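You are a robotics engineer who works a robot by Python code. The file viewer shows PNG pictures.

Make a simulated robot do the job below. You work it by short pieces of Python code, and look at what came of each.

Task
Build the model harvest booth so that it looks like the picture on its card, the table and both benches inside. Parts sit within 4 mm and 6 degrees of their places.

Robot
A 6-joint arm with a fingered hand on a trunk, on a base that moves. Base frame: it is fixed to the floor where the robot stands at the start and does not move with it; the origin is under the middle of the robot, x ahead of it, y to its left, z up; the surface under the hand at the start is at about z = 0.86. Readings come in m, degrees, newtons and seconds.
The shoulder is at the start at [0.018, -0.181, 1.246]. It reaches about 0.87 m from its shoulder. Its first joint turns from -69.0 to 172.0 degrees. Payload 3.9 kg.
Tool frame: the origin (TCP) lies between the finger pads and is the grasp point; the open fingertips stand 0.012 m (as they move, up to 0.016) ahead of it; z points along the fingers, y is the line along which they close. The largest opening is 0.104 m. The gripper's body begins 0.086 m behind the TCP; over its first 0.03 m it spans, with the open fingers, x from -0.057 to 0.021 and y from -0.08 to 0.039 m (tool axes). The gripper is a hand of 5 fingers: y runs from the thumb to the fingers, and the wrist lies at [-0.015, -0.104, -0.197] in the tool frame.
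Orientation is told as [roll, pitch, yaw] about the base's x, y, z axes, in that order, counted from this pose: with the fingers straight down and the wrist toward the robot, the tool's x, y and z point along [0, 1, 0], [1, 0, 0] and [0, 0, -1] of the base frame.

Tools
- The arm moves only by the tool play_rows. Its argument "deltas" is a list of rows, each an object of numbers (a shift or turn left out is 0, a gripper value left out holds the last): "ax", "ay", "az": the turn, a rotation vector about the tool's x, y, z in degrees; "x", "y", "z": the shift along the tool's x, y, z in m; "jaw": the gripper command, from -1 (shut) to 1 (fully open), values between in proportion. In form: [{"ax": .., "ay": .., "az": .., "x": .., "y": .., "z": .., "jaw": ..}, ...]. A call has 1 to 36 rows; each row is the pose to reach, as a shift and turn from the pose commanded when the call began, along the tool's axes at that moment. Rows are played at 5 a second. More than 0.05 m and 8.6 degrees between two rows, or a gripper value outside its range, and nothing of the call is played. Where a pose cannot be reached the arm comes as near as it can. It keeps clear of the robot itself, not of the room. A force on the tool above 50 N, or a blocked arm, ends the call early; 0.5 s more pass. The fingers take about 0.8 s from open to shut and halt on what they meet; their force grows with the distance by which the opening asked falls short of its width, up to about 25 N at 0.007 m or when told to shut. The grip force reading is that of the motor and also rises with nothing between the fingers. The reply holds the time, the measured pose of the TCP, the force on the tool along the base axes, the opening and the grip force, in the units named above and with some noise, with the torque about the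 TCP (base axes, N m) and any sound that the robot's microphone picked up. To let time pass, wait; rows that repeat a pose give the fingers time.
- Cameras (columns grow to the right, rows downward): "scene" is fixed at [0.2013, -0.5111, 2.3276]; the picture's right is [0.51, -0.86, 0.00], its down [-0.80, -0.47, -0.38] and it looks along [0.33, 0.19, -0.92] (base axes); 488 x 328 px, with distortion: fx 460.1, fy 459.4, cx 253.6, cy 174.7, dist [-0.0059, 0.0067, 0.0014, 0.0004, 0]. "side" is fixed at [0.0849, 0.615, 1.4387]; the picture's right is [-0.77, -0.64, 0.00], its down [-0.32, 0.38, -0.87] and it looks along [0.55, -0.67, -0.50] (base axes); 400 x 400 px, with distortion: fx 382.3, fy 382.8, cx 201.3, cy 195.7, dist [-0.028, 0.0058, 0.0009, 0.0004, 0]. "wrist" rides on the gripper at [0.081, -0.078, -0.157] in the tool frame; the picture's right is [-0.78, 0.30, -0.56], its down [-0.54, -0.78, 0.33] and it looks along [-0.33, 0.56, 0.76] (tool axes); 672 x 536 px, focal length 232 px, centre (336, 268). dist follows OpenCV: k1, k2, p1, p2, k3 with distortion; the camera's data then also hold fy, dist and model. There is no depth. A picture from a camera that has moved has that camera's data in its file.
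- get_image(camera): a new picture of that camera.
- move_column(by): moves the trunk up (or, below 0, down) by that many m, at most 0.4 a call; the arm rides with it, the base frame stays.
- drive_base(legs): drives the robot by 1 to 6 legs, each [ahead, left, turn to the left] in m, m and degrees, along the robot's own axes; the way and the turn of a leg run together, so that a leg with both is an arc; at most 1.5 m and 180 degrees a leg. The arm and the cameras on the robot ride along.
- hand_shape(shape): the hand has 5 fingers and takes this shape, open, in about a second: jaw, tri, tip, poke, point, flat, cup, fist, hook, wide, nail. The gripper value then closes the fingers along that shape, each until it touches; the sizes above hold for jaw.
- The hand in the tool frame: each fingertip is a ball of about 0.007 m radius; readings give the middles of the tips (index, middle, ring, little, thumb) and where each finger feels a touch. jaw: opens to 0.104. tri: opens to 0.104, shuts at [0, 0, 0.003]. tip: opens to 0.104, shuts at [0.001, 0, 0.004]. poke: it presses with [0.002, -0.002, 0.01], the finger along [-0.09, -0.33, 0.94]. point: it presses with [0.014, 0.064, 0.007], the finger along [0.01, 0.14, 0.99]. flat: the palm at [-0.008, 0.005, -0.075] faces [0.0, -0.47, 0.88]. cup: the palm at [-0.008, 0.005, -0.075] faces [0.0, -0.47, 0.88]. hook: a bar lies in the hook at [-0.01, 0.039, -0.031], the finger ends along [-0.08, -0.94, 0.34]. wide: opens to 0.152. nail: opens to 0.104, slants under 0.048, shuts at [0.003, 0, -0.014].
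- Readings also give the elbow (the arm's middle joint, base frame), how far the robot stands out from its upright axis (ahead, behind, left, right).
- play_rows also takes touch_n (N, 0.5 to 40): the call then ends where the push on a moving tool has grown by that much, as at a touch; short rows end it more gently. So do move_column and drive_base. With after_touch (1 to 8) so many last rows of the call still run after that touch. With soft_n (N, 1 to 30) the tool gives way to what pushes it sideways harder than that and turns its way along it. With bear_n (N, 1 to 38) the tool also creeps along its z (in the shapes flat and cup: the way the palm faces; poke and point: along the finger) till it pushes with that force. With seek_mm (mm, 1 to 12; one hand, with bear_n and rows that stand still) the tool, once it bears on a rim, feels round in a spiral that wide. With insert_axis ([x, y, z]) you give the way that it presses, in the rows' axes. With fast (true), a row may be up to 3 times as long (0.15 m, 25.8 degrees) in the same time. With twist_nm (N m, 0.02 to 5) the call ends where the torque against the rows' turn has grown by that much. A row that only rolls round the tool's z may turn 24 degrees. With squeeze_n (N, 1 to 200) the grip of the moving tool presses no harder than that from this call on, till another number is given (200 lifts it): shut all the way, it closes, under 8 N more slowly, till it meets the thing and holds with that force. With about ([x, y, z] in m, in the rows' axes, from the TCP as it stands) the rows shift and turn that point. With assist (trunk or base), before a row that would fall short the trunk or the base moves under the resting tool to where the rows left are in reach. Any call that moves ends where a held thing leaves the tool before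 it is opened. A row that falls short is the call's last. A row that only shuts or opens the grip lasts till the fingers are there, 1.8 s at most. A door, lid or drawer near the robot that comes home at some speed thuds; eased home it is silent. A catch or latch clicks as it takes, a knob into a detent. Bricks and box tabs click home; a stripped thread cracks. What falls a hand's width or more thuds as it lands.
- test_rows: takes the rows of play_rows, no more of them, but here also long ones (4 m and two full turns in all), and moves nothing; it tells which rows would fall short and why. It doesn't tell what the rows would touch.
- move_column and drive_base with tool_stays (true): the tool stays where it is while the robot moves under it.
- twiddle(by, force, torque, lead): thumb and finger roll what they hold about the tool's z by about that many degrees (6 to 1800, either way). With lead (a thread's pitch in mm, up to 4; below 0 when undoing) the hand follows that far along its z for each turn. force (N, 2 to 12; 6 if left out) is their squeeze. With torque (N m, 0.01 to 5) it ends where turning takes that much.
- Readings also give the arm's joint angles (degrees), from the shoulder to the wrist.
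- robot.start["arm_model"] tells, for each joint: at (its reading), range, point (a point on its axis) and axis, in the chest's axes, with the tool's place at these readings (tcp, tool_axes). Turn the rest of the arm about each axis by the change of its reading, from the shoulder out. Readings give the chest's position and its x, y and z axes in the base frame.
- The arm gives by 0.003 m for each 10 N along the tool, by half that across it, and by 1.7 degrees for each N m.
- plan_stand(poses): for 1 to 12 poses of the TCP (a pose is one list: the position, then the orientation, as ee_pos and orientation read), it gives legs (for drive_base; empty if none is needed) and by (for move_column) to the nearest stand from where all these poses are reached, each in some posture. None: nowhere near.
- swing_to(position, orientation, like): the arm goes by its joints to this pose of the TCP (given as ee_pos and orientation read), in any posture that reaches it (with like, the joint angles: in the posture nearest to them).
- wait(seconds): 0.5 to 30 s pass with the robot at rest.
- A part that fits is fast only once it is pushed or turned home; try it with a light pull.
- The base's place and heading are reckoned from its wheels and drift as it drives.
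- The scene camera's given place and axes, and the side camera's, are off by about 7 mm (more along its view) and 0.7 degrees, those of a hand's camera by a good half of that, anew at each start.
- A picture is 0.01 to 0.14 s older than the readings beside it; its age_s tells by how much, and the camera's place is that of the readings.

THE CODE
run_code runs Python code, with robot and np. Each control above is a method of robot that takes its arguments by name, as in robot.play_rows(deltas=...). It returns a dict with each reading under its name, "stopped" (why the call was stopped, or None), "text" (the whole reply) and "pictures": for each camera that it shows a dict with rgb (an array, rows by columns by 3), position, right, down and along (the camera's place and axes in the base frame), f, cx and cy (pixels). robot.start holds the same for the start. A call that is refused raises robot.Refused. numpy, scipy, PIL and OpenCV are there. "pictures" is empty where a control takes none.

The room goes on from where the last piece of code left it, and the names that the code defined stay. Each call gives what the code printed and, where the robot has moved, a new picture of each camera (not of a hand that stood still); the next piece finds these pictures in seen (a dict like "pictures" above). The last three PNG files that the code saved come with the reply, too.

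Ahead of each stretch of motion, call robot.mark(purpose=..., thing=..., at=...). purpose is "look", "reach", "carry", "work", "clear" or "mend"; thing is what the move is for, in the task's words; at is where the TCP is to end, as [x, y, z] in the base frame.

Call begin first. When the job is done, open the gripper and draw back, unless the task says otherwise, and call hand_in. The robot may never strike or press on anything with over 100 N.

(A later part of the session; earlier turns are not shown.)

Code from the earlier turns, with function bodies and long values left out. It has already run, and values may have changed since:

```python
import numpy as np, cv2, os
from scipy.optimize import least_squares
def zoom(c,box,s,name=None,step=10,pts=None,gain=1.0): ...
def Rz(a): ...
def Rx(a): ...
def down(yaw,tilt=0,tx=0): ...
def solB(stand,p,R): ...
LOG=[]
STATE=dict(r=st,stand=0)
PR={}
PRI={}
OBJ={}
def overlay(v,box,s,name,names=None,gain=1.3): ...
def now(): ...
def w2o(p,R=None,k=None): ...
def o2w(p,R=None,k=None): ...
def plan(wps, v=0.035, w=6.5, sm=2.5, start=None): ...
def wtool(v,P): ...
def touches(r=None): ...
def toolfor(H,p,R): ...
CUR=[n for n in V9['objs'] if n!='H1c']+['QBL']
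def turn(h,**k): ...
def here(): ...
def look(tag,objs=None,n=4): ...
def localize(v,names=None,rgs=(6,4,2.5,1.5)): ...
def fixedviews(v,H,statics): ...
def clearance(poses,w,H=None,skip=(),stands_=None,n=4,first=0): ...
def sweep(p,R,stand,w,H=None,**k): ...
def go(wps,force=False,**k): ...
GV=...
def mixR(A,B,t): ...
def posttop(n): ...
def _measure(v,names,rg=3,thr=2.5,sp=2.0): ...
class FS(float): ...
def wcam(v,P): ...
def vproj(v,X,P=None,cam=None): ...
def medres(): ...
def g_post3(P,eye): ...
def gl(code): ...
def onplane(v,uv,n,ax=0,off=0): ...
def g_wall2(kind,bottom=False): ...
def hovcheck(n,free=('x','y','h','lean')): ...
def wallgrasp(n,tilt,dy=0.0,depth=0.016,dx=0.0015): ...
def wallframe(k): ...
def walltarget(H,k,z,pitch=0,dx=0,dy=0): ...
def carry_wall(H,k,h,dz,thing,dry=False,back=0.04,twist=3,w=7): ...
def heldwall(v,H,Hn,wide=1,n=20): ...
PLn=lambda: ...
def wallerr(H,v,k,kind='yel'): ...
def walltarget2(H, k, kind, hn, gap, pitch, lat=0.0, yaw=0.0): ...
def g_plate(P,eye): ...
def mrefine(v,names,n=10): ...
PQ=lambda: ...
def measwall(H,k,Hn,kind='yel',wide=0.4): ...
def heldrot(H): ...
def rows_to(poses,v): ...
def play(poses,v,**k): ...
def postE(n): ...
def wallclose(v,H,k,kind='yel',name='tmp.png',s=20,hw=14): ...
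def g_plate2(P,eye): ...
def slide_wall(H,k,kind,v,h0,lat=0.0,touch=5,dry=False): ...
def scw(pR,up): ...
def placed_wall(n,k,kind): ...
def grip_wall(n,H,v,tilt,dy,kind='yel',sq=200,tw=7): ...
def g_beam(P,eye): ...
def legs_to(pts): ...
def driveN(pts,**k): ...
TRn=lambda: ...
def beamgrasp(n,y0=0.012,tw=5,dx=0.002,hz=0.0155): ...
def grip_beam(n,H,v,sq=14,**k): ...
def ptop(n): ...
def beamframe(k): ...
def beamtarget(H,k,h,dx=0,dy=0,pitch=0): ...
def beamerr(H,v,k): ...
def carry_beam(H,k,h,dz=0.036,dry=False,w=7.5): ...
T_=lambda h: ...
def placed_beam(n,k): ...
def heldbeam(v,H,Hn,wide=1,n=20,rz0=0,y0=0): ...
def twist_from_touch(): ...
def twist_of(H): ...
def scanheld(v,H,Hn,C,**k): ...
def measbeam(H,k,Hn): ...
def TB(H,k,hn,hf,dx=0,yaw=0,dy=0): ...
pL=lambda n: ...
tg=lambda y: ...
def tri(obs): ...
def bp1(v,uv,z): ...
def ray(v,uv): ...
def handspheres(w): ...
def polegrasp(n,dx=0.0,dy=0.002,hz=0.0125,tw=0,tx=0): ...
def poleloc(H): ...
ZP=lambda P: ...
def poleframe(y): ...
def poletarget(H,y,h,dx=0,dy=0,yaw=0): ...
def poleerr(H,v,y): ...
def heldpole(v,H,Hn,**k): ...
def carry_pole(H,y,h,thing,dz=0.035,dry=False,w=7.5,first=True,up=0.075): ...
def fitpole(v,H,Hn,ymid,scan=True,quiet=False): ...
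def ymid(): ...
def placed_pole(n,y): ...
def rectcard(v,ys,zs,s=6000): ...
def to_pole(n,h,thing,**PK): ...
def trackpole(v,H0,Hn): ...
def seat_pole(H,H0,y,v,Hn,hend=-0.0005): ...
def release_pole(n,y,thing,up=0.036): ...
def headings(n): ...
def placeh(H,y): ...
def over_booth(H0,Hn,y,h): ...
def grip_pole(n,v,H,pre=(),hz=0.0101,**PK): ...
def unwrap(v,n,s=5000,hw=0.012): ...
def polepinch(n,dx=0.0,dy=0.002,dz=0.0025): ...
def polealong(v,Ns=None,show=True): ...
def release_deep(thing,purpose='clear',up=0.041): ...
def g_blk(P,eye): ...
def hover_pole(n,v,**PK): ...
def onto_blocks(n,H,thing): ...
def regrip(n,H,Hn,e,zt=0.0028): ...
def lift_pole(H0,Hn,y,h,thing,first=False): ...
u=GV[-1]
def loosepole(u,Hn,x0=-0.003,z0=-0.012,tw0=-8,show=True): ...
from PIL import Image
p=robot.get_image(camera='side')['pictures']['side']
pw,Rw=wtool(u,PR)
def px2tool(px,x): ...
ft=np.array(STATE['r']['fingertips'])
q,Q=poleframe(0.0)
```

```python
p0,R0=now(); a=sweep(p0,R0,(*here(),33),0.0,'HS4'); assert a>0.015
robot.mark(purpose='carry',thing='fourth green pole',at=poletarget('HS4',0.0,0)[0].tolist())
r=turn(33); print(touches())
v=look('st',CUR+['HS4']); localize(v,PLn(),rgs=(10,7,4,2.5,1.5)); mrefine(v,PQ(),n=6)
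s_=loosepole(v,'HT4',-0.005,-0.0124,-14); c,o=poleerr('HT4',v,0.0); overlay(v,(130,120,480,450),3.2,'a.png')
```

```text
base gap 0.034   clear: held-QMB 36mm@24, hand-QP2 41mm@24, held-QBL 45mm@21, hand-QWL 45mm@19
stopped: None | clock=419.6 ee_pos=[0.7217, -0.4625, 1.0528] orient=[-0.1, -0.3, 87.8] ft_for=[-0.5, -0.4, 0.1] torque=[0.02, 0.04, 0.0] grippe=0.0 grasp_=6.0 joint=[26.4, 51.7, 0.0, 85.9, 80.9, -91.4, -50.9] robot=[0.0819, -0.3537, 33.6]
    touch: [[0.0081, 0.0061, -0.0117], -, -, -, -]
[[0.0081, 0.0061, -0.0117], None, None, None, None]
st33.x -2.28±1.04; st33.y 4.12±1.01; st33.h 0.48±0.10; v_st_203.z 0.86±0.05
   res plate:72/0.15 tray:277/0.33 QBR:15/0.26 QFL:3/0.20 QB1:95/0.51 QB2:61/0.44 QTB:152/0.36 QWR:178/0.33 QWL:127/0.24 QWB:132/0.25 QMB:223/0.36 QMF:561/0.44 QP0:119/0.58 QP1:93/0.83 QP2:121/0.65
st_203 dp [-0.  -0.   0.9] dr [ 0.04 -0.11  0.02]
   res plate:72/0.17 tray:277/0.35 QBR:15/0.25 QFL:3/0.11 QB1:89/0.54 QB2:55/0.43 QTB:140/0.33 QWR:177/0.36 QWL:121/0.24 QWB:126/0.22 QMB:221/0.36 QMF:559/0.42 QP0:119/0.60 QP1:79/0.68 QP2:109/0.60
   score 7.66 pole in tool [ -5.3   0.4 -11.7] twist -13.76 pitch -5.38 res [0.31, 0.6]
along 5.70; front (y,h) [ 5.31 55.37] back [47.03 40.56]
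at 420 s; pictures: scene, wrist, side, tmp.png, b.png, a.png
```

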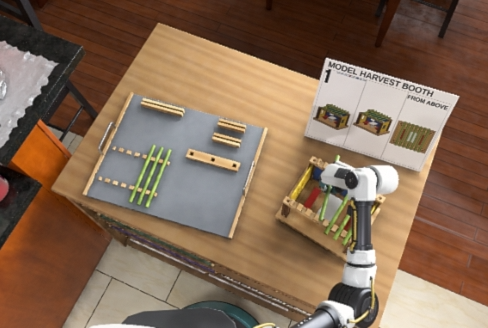

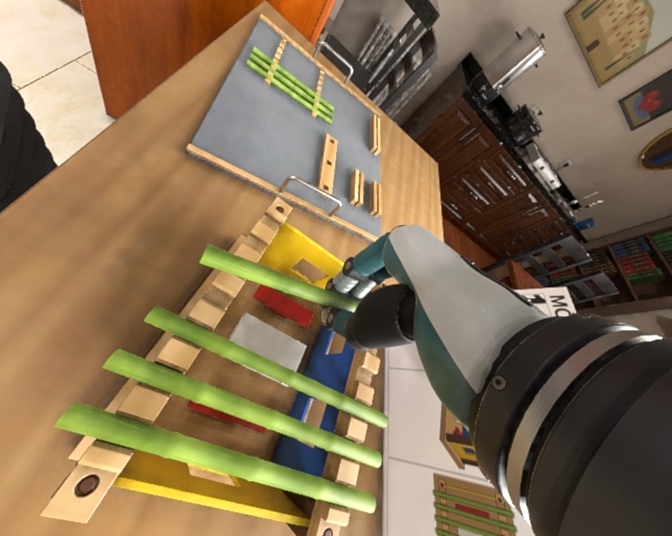

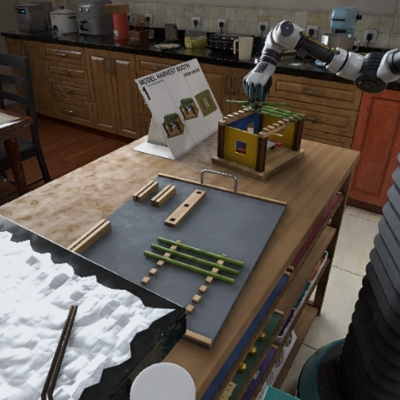

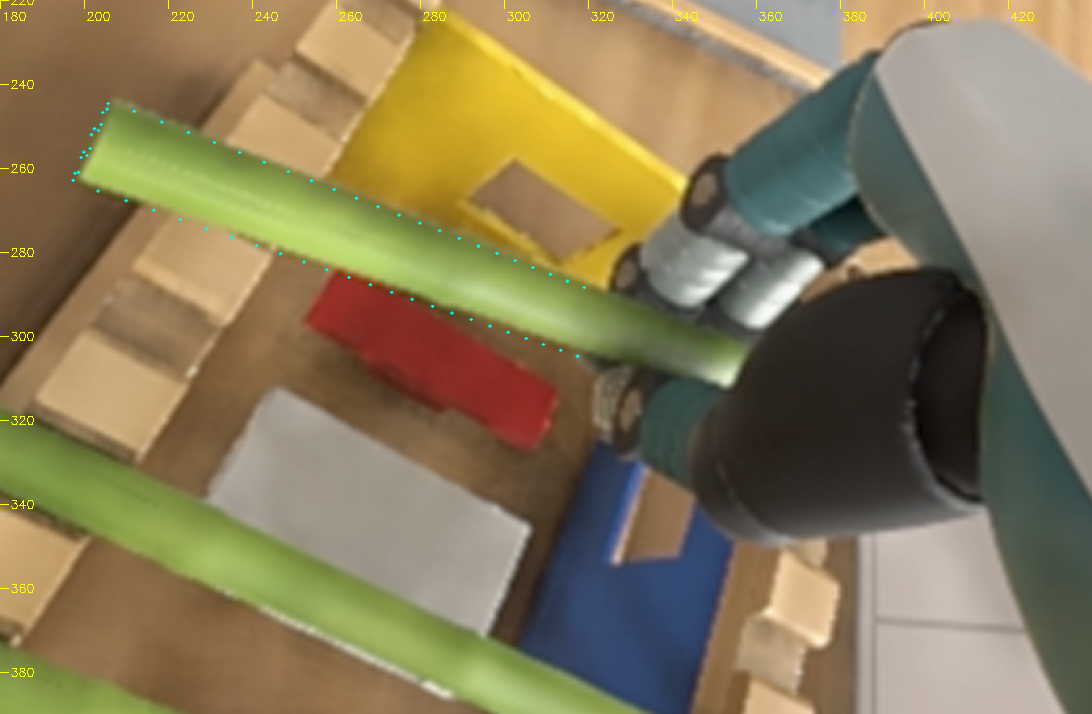

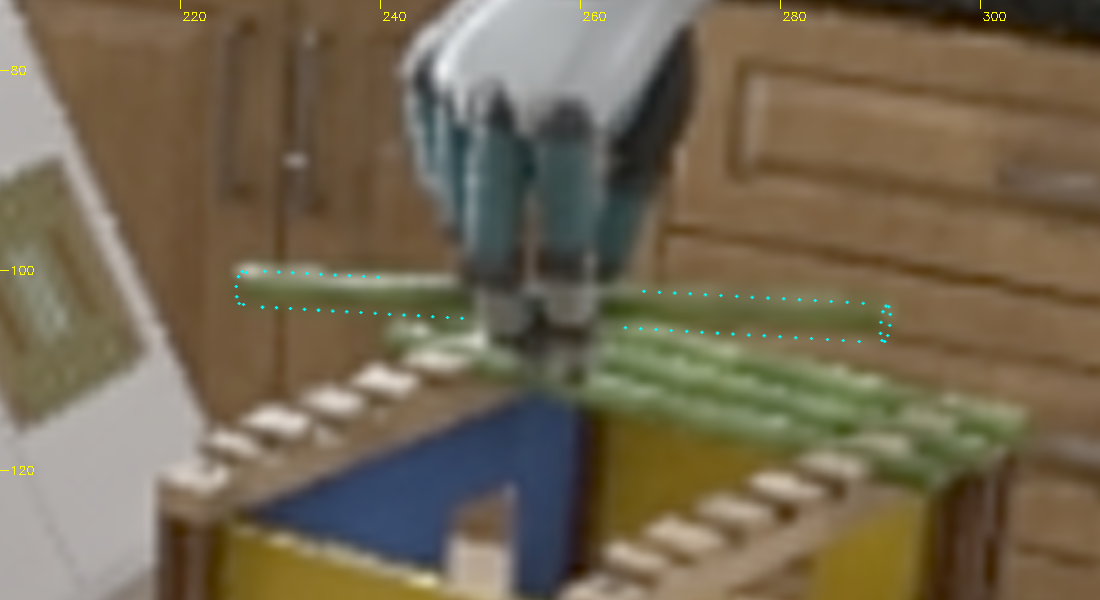

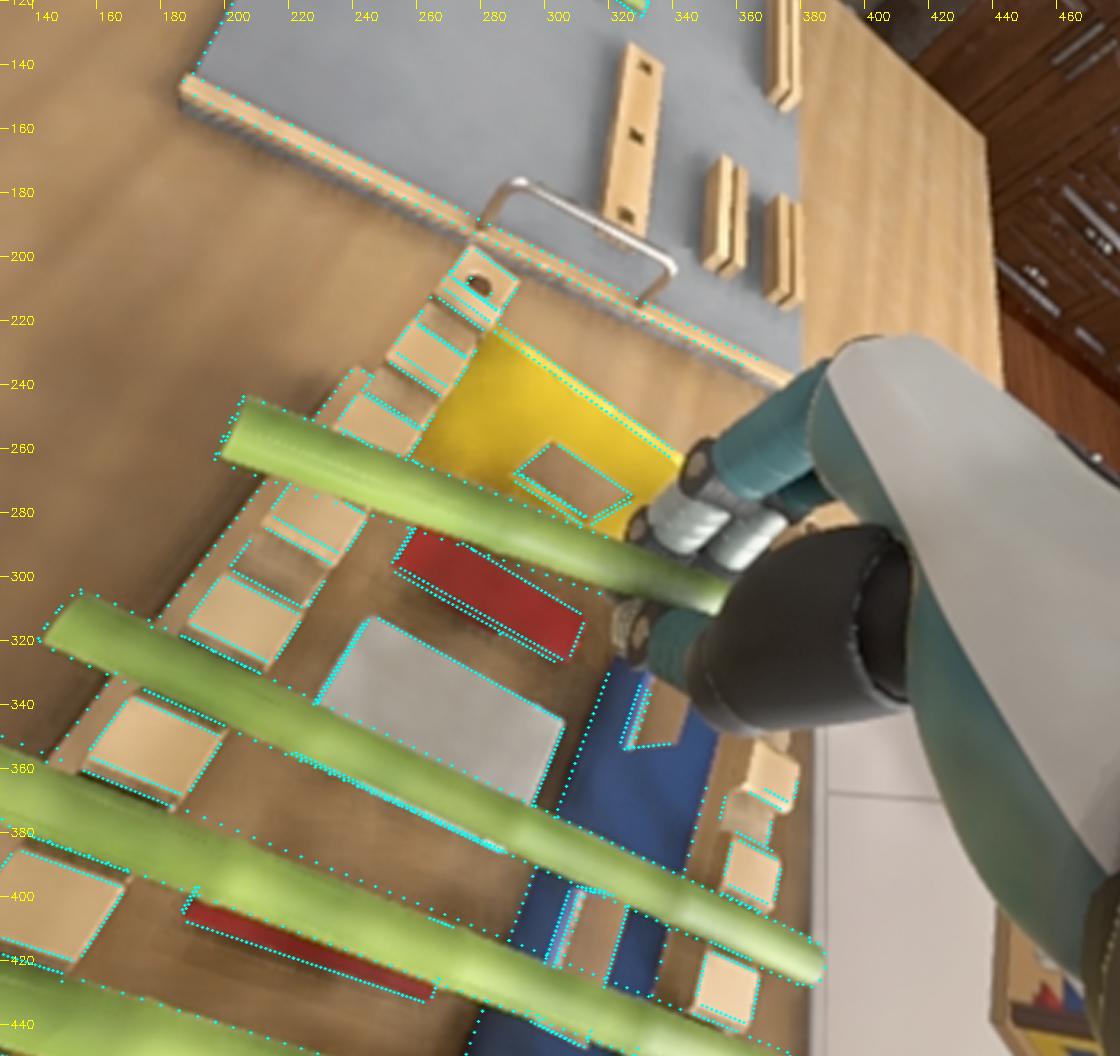

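```python
print([x['name'] for x in GV[-14:]])
hv=[x for x in GV if x['name'].startswith('hov')][-1]
Image.fromarray(zoom(hv,(300,270,380,360),12,gain=1.5)).save('a.png')
Image.fromarray(zoom(v,(300,270,380,360),12,gain=1.5)).save('b.png')
for L_ in LOG[-16:]:
    if 'fingertips' in L_: print(L_['clock'],L_['gripper_width'],(np.array(L_['fingertips'])[[0,1,4]]*1e3).round(1).tolist())
```

```text
['car_169', 'st_173', 'hov_174', 'low_175', 'car_177', 'st_181', 'hov_182', 'low_183', 'low_186', 'car_189', 'st_194', 'hov_195', 'low_196', 'car_200']
386.7 0.0178 [[9.1, 16.0, 4.5], [-8.3, 15.0, 4.2], [-0.2, -17.2, 3.0]]
387.7 0.0095 [[9.5, 11.0, 4.3], [-9.0, 10.1, 4.0], [1.6, -11.5, 3.4]]
389.4 0.0083 [[8.1, 9.8, 3.7], [-9.2, 10.3, 4.0], [-0.2, -10.9, 2.4]]
391.8 0.0082 [[8.1, 9.8, 3.7], [-9.2, 10.3, 4.0], [-0.2, -10.9, 2.4]]
396.0 0.0003 [[8.9, 4.0, 4.1], [-9.0, 2.4, 2.9], [0.1, -3.5, 2.8]]
399.2 0.0188 [[9.3, 15.8, 4.6], [-9.0, 16.5, 4.2], [0.1, -15.4, 2.6]]
400.5 0.0088 [[8.9, 10.7, 3.9], [-8.0, 10.9, 4.6], [0.0, -11.9, 3.5]]
402.2 0.0142 [[9.2, 14.5, 3.7], [-8.5, 14.2, 4.1], [0.2, -14.7, 2.4]]
404.4 0.0142 [[9.2, 14.5, 3.7], [-8.5, 14.2, 4.1], [0.2, -14.7, 2.4]]
407.5 0.0175 [[10.0, 17.0, 3.3], [-9.7, 15.7, 4.3], [-0.2, -16.7, 2.8]]
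409.1 0.0175 [[10.0, 17.0, 3.3], [-9.7, 15.7, 4.3], [0.3, -16.5, 2.7]]
410.2 0.0067 [[9.1, 9.5, 3.5], [-9.5, 11.3, 4.4], [-0.1, -12.2, 2.1]]
412.0 0.0061 [[8.8, 8.9, 3.6], [-9.2, 9.4, 3.4], [-0.4, -10.8, 2.6]]
414.1 0.0067 [[8.6, 9.1, 5.2], [-8.4, 10.4, 4.7], [0.1, -11.1, 2.2]]
417.2 0.0 [[8.0, 5.5, 3.4], [-9.3, 4.1, 2.9], [0.4, -4.3, 1.2]]
419.6 0.0 [[8.2, 3.9, 2.9], [-8.7, 3.9, 3.9], [0.4, -4.3, 1.2]]
at 420 s; pictures: a.png, b.png
```

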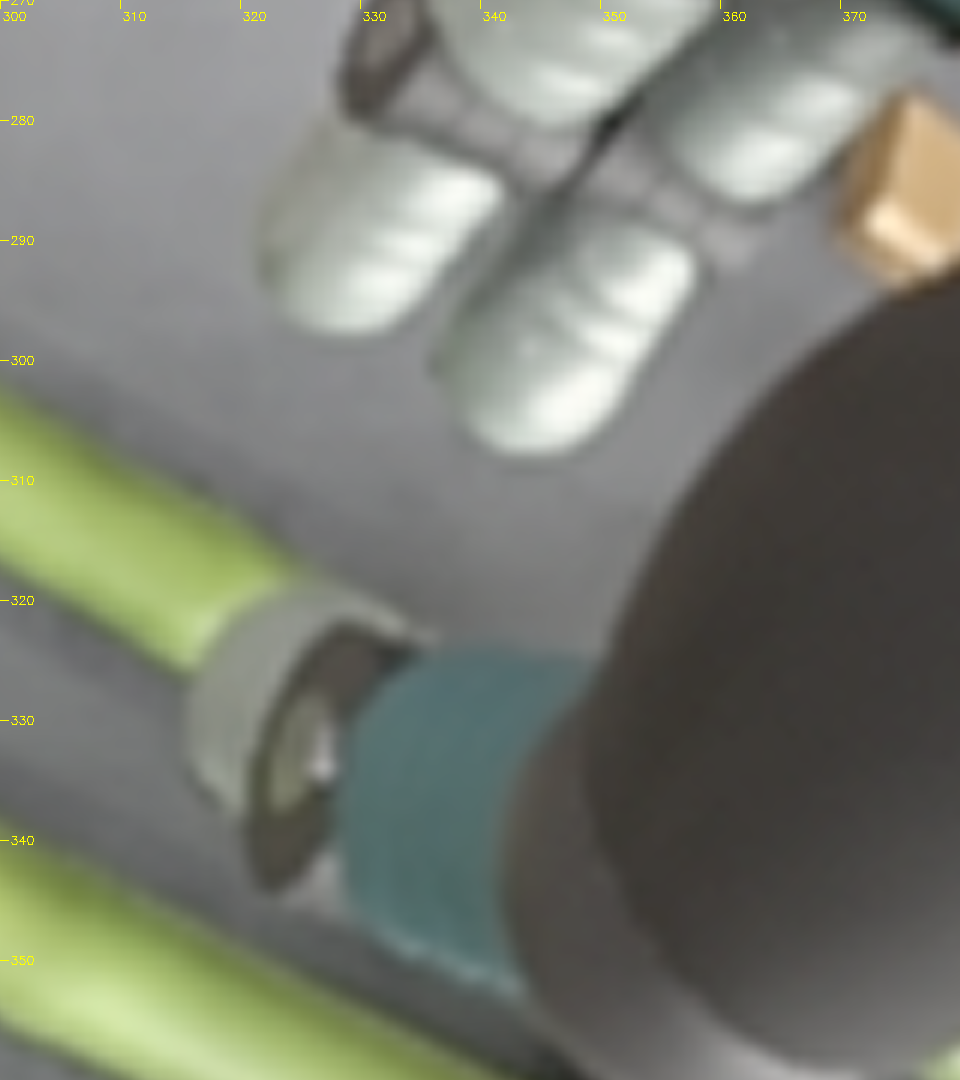

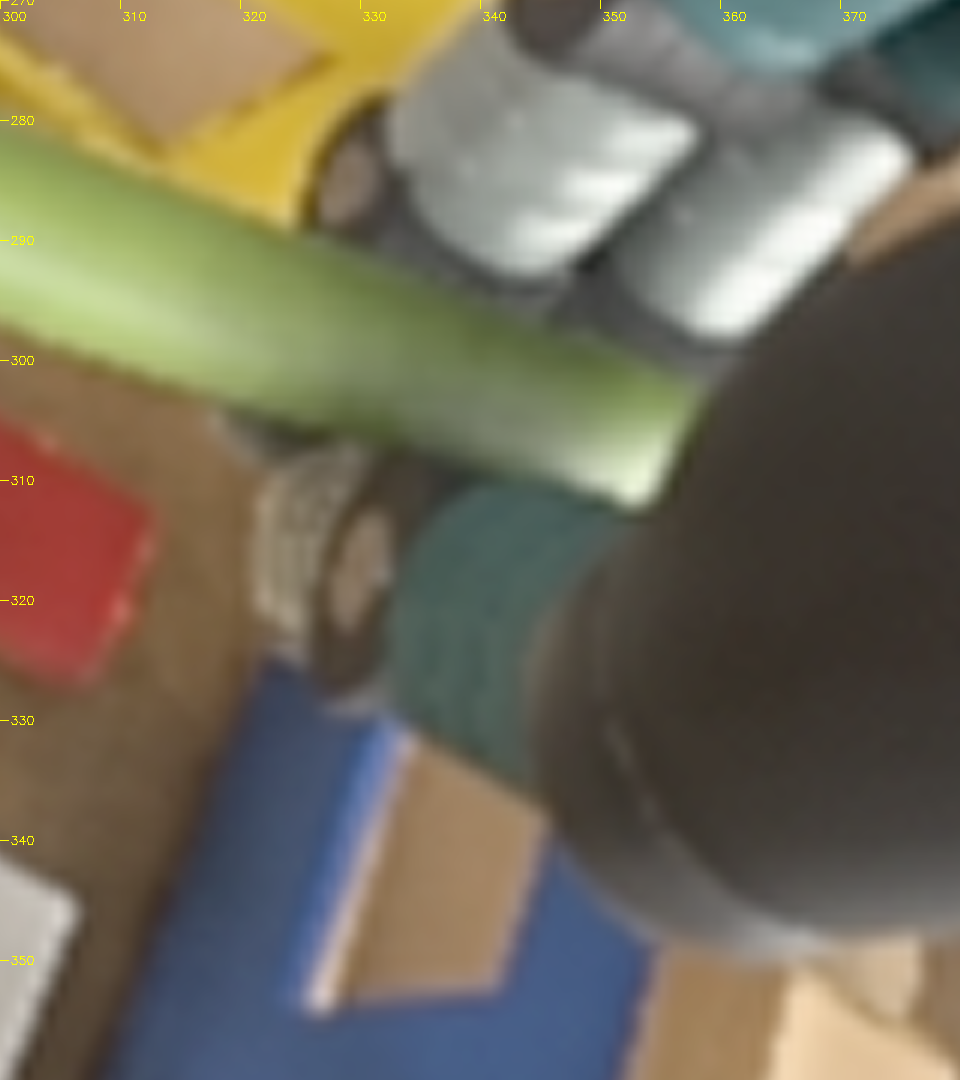

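```python
pw,Rw=wtool(u,PR); print('IP open',px2tool(np.array((324.8,332.6)),0.008).round(1),'DIP open',px2tool(np.array((332.3,272.5)),0.0155).round(1))
def caps(w):
    t=0.0042 if w<=0 else w/2+0.0075; S_=[]
    def cap(a,b,r0,r1,k,n=12):
        for s_ in np.linspace(0,1,n): S_.append((*(np.array(a)*(1-s_)+np.array(b)*s_),r0*(1-s_)+r1*s_,k))
    ip=(0,-t-0.0128+0.12*(t-0.0042),-0.0148); cap((0,-t,0.002),ip,0.007,0.008,0); cap(ip,(0,ip[1]-0.015,-0.042),0.008,0.0095,0)
    for x in (0.0085,-0.009):
        dip=(x,t+0.0045,-0.009); cap((x,t,0.0038),dip,0.007,0.007,1); cap(dip,(x,t+0.012,-0.033),0.007,0.0075,1)
    return np.array(S_)
def gaps(p,R,w,y):
    # p,R: tool in world; gaps thumb-neighbour, thumb-own, fingers-own (mm)
    q,Q=poleframe(y); C=caps(w); X=(C[:,:3]@R.T+p-q)@Q; th=C[:,4]==0
    dn=np.hypot(X[:,1]+0.03,X[:,2])-C[:,3]-0.00565; do=np.hypot(X[:,1],X[:,2])-C[:,3]-0.00565
    return np.array([dn[th].min(),do[th].min(),do[~th].min()])*1e3
def tiltpose(H,y,h,a,dx=0,dy=0):
    q,Q=poleframe(y); return toolfor(H,q+Q@[dx,dy,h],Q@Rx(-a))
print(OBJ['HT4']['loc'](PR))
for a in (0,10,15,20,25):
    print(a,[gaps(*tiltpose('HT4',0,h,a),0,0).round(1).tolist() for h in (0,0.002,0.004)],[None if x is None else (round(float(x[1]),3),round(x[2])) for x in (solB((*here(),33.6),*w2o(*tiltpose('HT4',0,h,a))) for h in (0,0.02,0.05))])
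```

```text
IP open [-28.6 -14.8] DIP open [24.7 -5.9]
(array([-0.0053,  0.0004, -0.0117]), array([[-0.967 ,  0.2356, -0.0965],
       [ 0.2367,  0.9716, -0.0003],
       [ 0.0937, -0.0231, -0.9953]]))
0 [[0.1, -2.0, -5.2], [1.1, -3.1, -5.8], [2.2, -4.1, -6.5]] [(0.051, 48), (0.046, 46), (0.039, 44)]
10 [[2.4, -2.0, -5.2], [3.1, -2.8, -6.1], [4.1, -3.5, -7.2]] [(0.057, 35), (0.054, 34), (0.049, 32)]
15 [[3.3, -2.0, -5.2], [4.1, -2.6, -6.3], [4.9, -3.2, -7.5]] [(0.061, 28), (0.058, 26), (0.053, 23)]
20 [[4.2, -2.0, -5.2], [4.9, -2.4, -6.4], [5.5, -2.9, -7.7]] [(0.064, 22), (0.061, 20), (0.057, 16)]
25 [[5.0, -2.0, -5.2], [5.4, -2.3, -6.6], [5.9, -2.5, -8.0]] [(0.067, 16), (0.065, 14), (0.061, 10)]
at 420 s; pictures: none, as the robot has not moved
```

```python
print({k:round(PR[k],5) for k in PR if k.startswith('side')})
sv_=fixedviews(v,'HT4',PQ()+['plate'])[0]
overlay(sv_,(205,85,315,175),10,'b.png',gain=1.6)
```

```text
{'side.x': np.float64(0.0067), 'side.rx': np.float64(0.34838), 'side.y': np.float64(-0.00434), 'side.ry': np.float64(0.49655), 'side.z': np.float64(-0.0014), 'side.rz': np.float64(-0.22183)}
at 420 s; pictures: b.png
```

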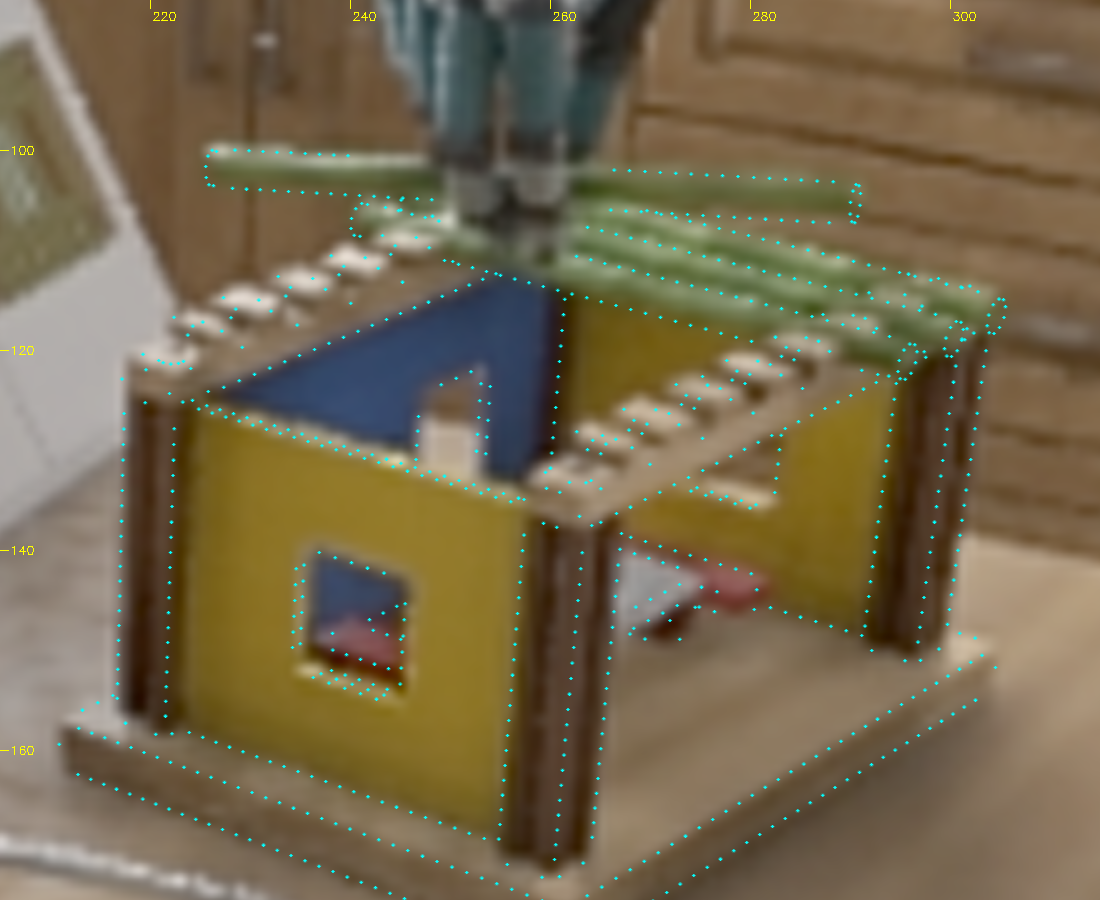

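```python
TA=18
wps=[(*w2o(*tiltpose('HT4',0,0.024,TA)),0.008),(*w2o(*tiltpose('HT4',0,0.016,TA)),0.005)]
st_,out=plan(wps,w=3.5,sm=2,start=w2o(*wtool(v,PR))); a=clearance(out,0.0,'HT4'); print(len(out),[gaps(*o2w(p,R),0,0)[0].round(1) for p,R,_ in out]); assert a>0.003
r=go(wps,w=3.5,sm=2,view=v); print(touches())
v=look('hv4',CUR+['HT4'])
for a in 'xyz': PRI[v['nz']+'.r'+a]=(0,0.3)
mrefine(v,PQ(),n=6)
s_=loosepole(v,'HU4',-0.005,-0.0117,-13.8); c,o=poleerr('HU4',v,0.0); overlay(v,(130,120,480,450),3.2,'a.png')
```

```text
clear: hand-QP2 7mm@10, held-QMF 10mm@10, held-QMB 11mm@10, held-QP2 22mm@10
11 [np.float64(48.4), np.float64(44.9), np.float64(39.9), np.float64(34.7), np.float64(29.5), np.float64(24.4), np.float64(19.2), np.float64(14.5), np.float64(11.3), np.float64(9.9), np.float64(9.5)]
rows 11 err 0.0000 sv 0.058 margin 22 maxdq 4 elbowz 1.141 W1z 1.244 qend [ 19.  47.  97.  53. -93. -37.]
  t 422.0 stop:  F [0.3, -0.1, -0.3] w 0.0 gf 6.5 miss [ 0.5 -0.3 -0.3] [-0.06  0.1   0.16] []
[[0.0082, 0.0066, -0.0119], None, None, None, None]
hv4_208 dp [-0.7  0.8 -0.3] dr [-0.01 -0.   -0.01]
   res QBL:13/0.38 QBR:21/0.31 QFL:65/0.20 QFR:56/0.22 QB1:83/0.47 QB2:109/0.61 QTB:66/0.30 QWR:206/0.29 QWL:204/0.31 QWB:49/0.43 QMB:131/0.35 QMF:627/0.44 QP0:98/0.80 QP1:90/0.63 QP2:68/0.80
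   score 8.80 pole in tool [-4.7  4.2 -5.8] twist -13.72 pitch -3.53 res [0.31, 0.36]
along 0.71; front (y,h) [1.08 6.25] back [ 3.11 10.89]
at 422 s; pictures: scene, wrist, side, tmp.png, b.png, a.png
```

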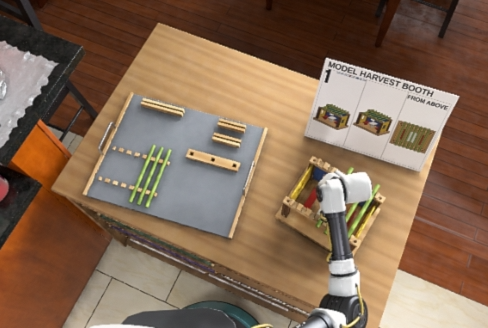

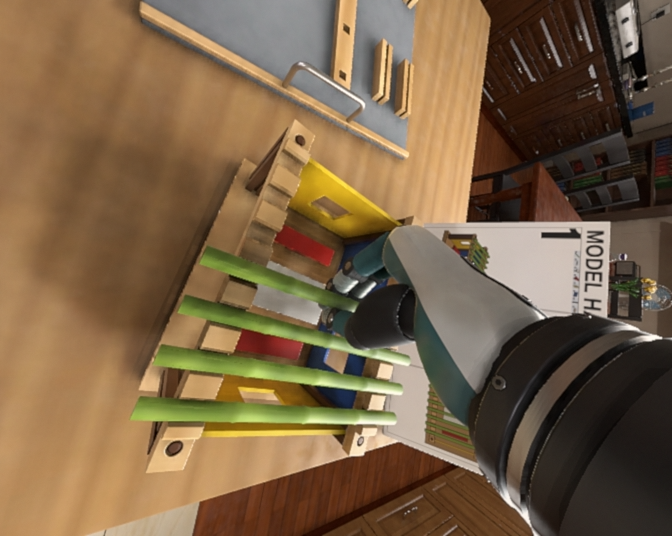

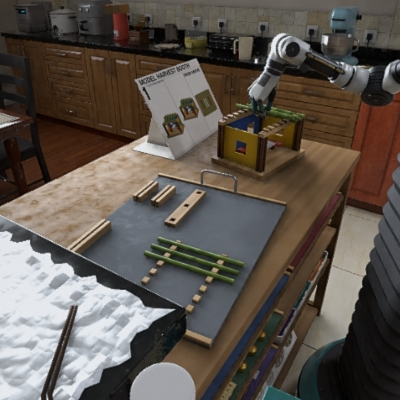

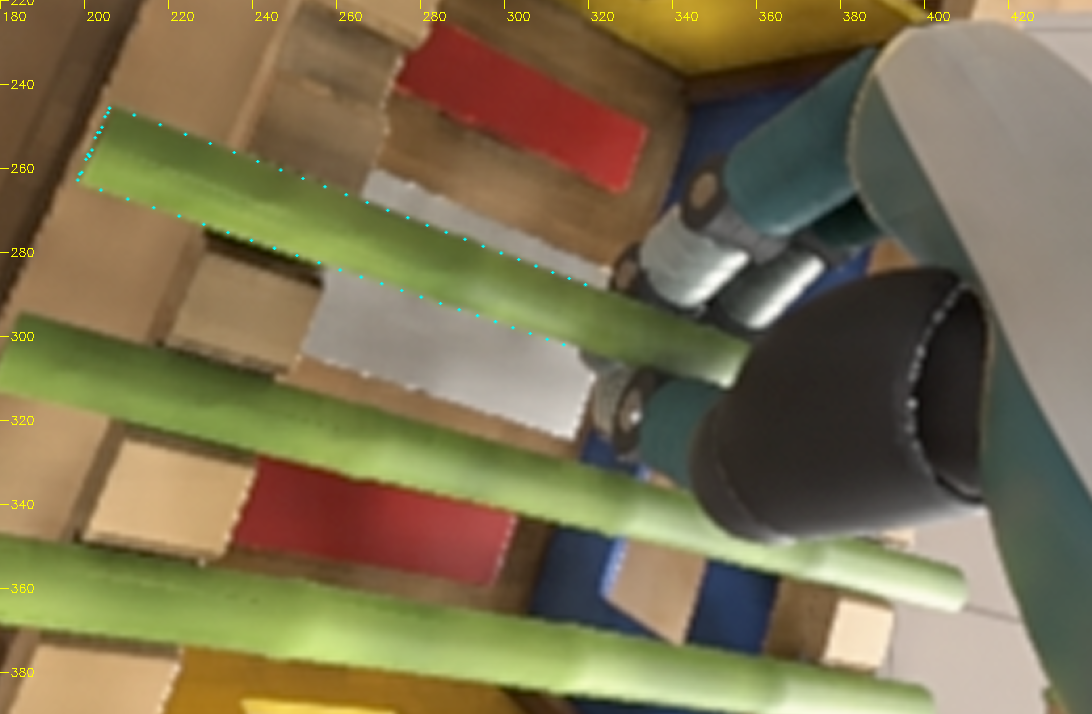

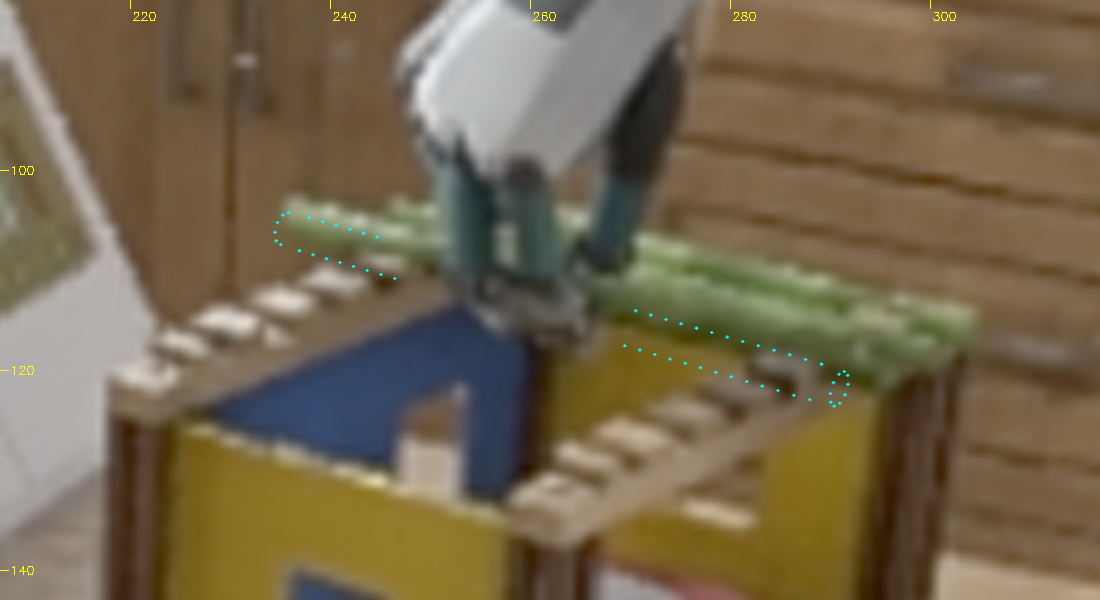

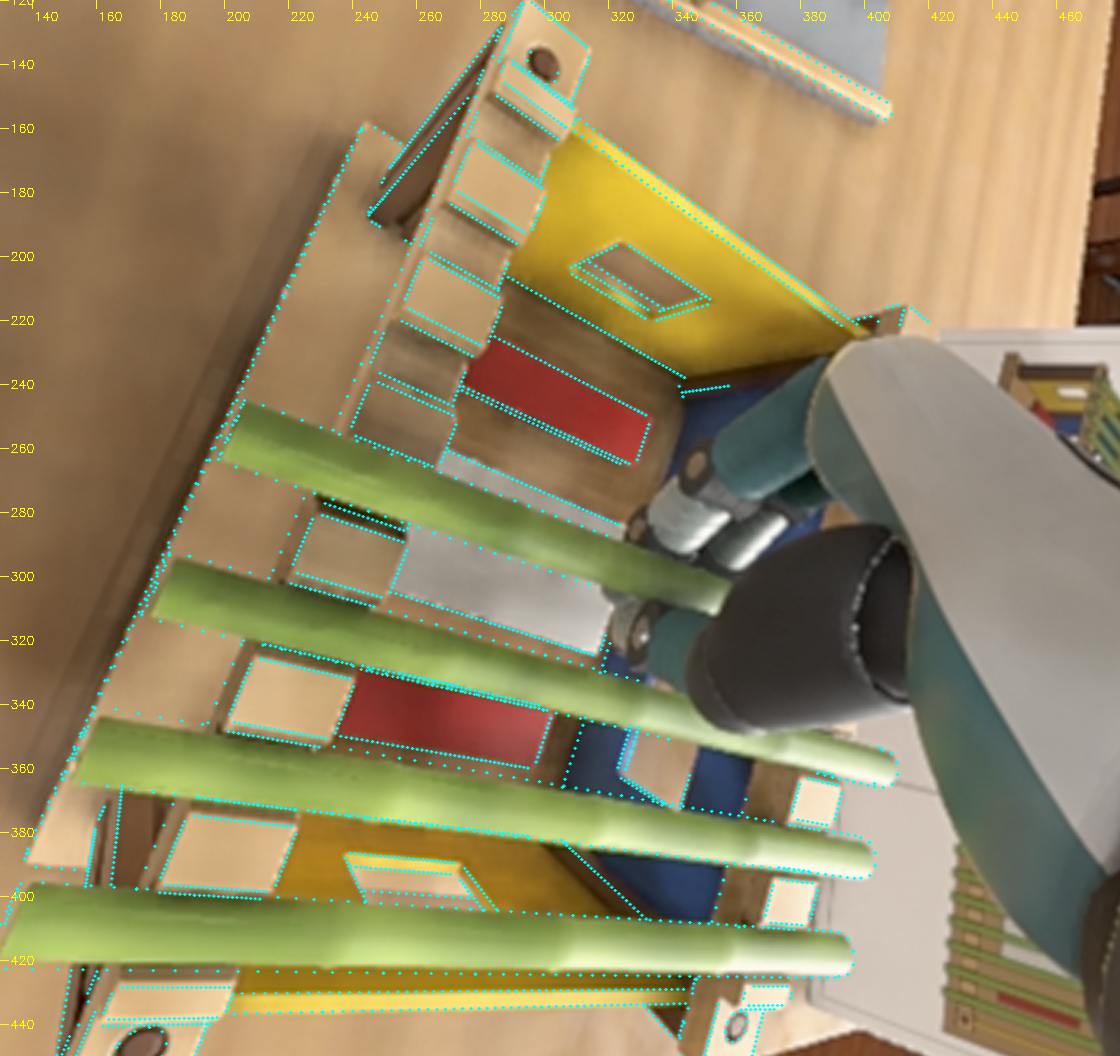

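```python
trackpole(v,'HT4','HU4'); c,o=poleerr('HU4',v,0.0)
sv_=fixedviews(v,'HU4',[])[0]; overlay(sv_,(215,90,315,140),11,'b.png',gain=1.6)
Image.fromarray(zoom(sv_,(215,90,315,140),11,gain=1.6)).save('c.png')
p,R=wtool(v,PR); print(gaps(p,R,0,0))
```

```text
hv4_208 score 4.79 pole in tool [ -5.3   1.8 -11.7] twist -14.49 pitch -5.38 d 10.82 res 0.15 ymid -1.4
along 0.25; front (y,h) [ 0.55 15.47] back [ 2.88 14.53]
[  9.6867  -4.7333 -10.9739]
at 422 s; pictures: tmp.png, b.png, c.png
```

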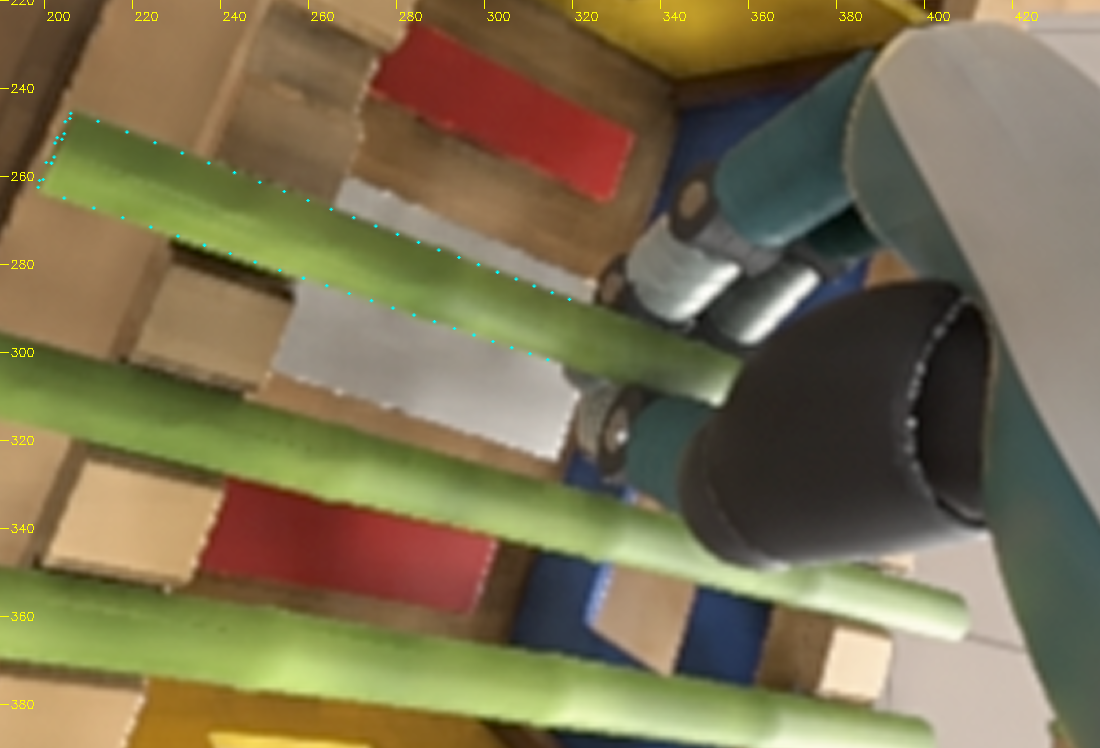

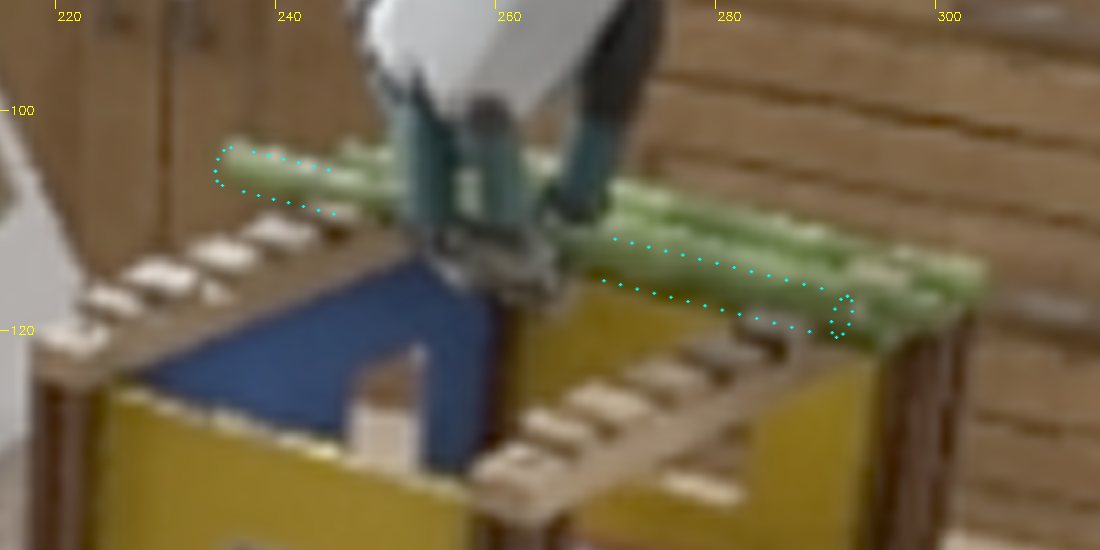

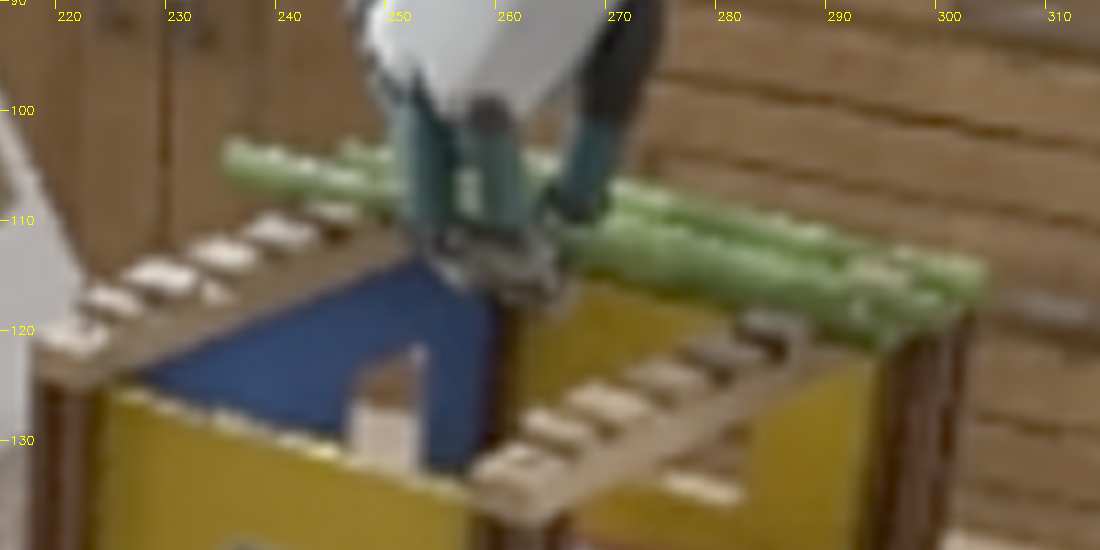

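```python
pa,Ra=tiltpose('HT4',0,0.0,TA); pb,Rb=tiltpose('HU4',0,0.0,TA); pm=(pa+pb)/2; Rm=mixR(Ra,Rb,0.5)
wps=[(*w2o(pm+[0,0,0.010],Rm),0.004),(*w2o(pm+[0,0,0.0005],Rm),0.004)]
print(gaps(pm,Rm,0,0))
r=go(wps,w=2,sm=1.2,view=v,touch_n=2.5); print(touches())
v=look('seat',CUR+['HU4'])
for a in 'xyz': PRI[v['nz']+'.r'+a]=(0,0.3)
mrefine(v,PQ(),n=6); trackpole(v,'HU4','HV4'); c,o=poleerr('HV4',v,0.0)
placed_pole('QP3',0.0); v['objs']=list(CUR); overlay(v,(150,190,440,400),4,'a.png',names=['QP3','QP2','QMF','QMB'])
sv_=fixedviews(v,'QP3',[])[0]; overlay(sv_,(215,90,315,140),11,'b.png',gain=1.6)
p,R=wtool(v,PR); print(gaps(p,R,0,0))
```

```text
[ 3.3949 -1.4723 -5.8044]
rows 5 err 0.0001 sv 0.061 margin 23 maxdq 1 elbowz 1.135 W1z 1.229 qend [ 18.  46.  96.  51. -91. -38.]
  t 423.2 stop:  F [-0.3, 1.0, -0.3] w 0.0 gf 6.3 miss [ 1.2 -1.3  0.3] [ 0.18  0.02 -0.07] []
[[0.0079, 0.0063, -0.0121], None, None, None, None]
seat_213 dp [-0.6  1.   0.5] dr [-0.   -0.07  0.04]
   res QBL:15/0.39 QBR:23/0.40 QFL:72/0.24 QFR:60/0.18 QB1:89/0.49 QB2:81/0.51 QTB:61/0.21 QWR:174/0.28 QWL:212/0.30 QWB:48/0.49 QMB:144/0.37 QMF:685/0.45 QP0:86/0.81 QP1:89/0.72 QP2:55/0.78
   seat_213 score 4.79 pole in tool [ -5.5   1.8 -11.7] twist -14.52 pitch -5.38 d 10.67 res 0.19 ymid -1.4
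along 0.95; front (y,h) [-0.17  1.25] back [0.8 1. ]
[ 3.5188 -1.4525 -6.8861]
at 423 s; pictures: scene, wrist, side, tmp.png, a.png, b.png
```

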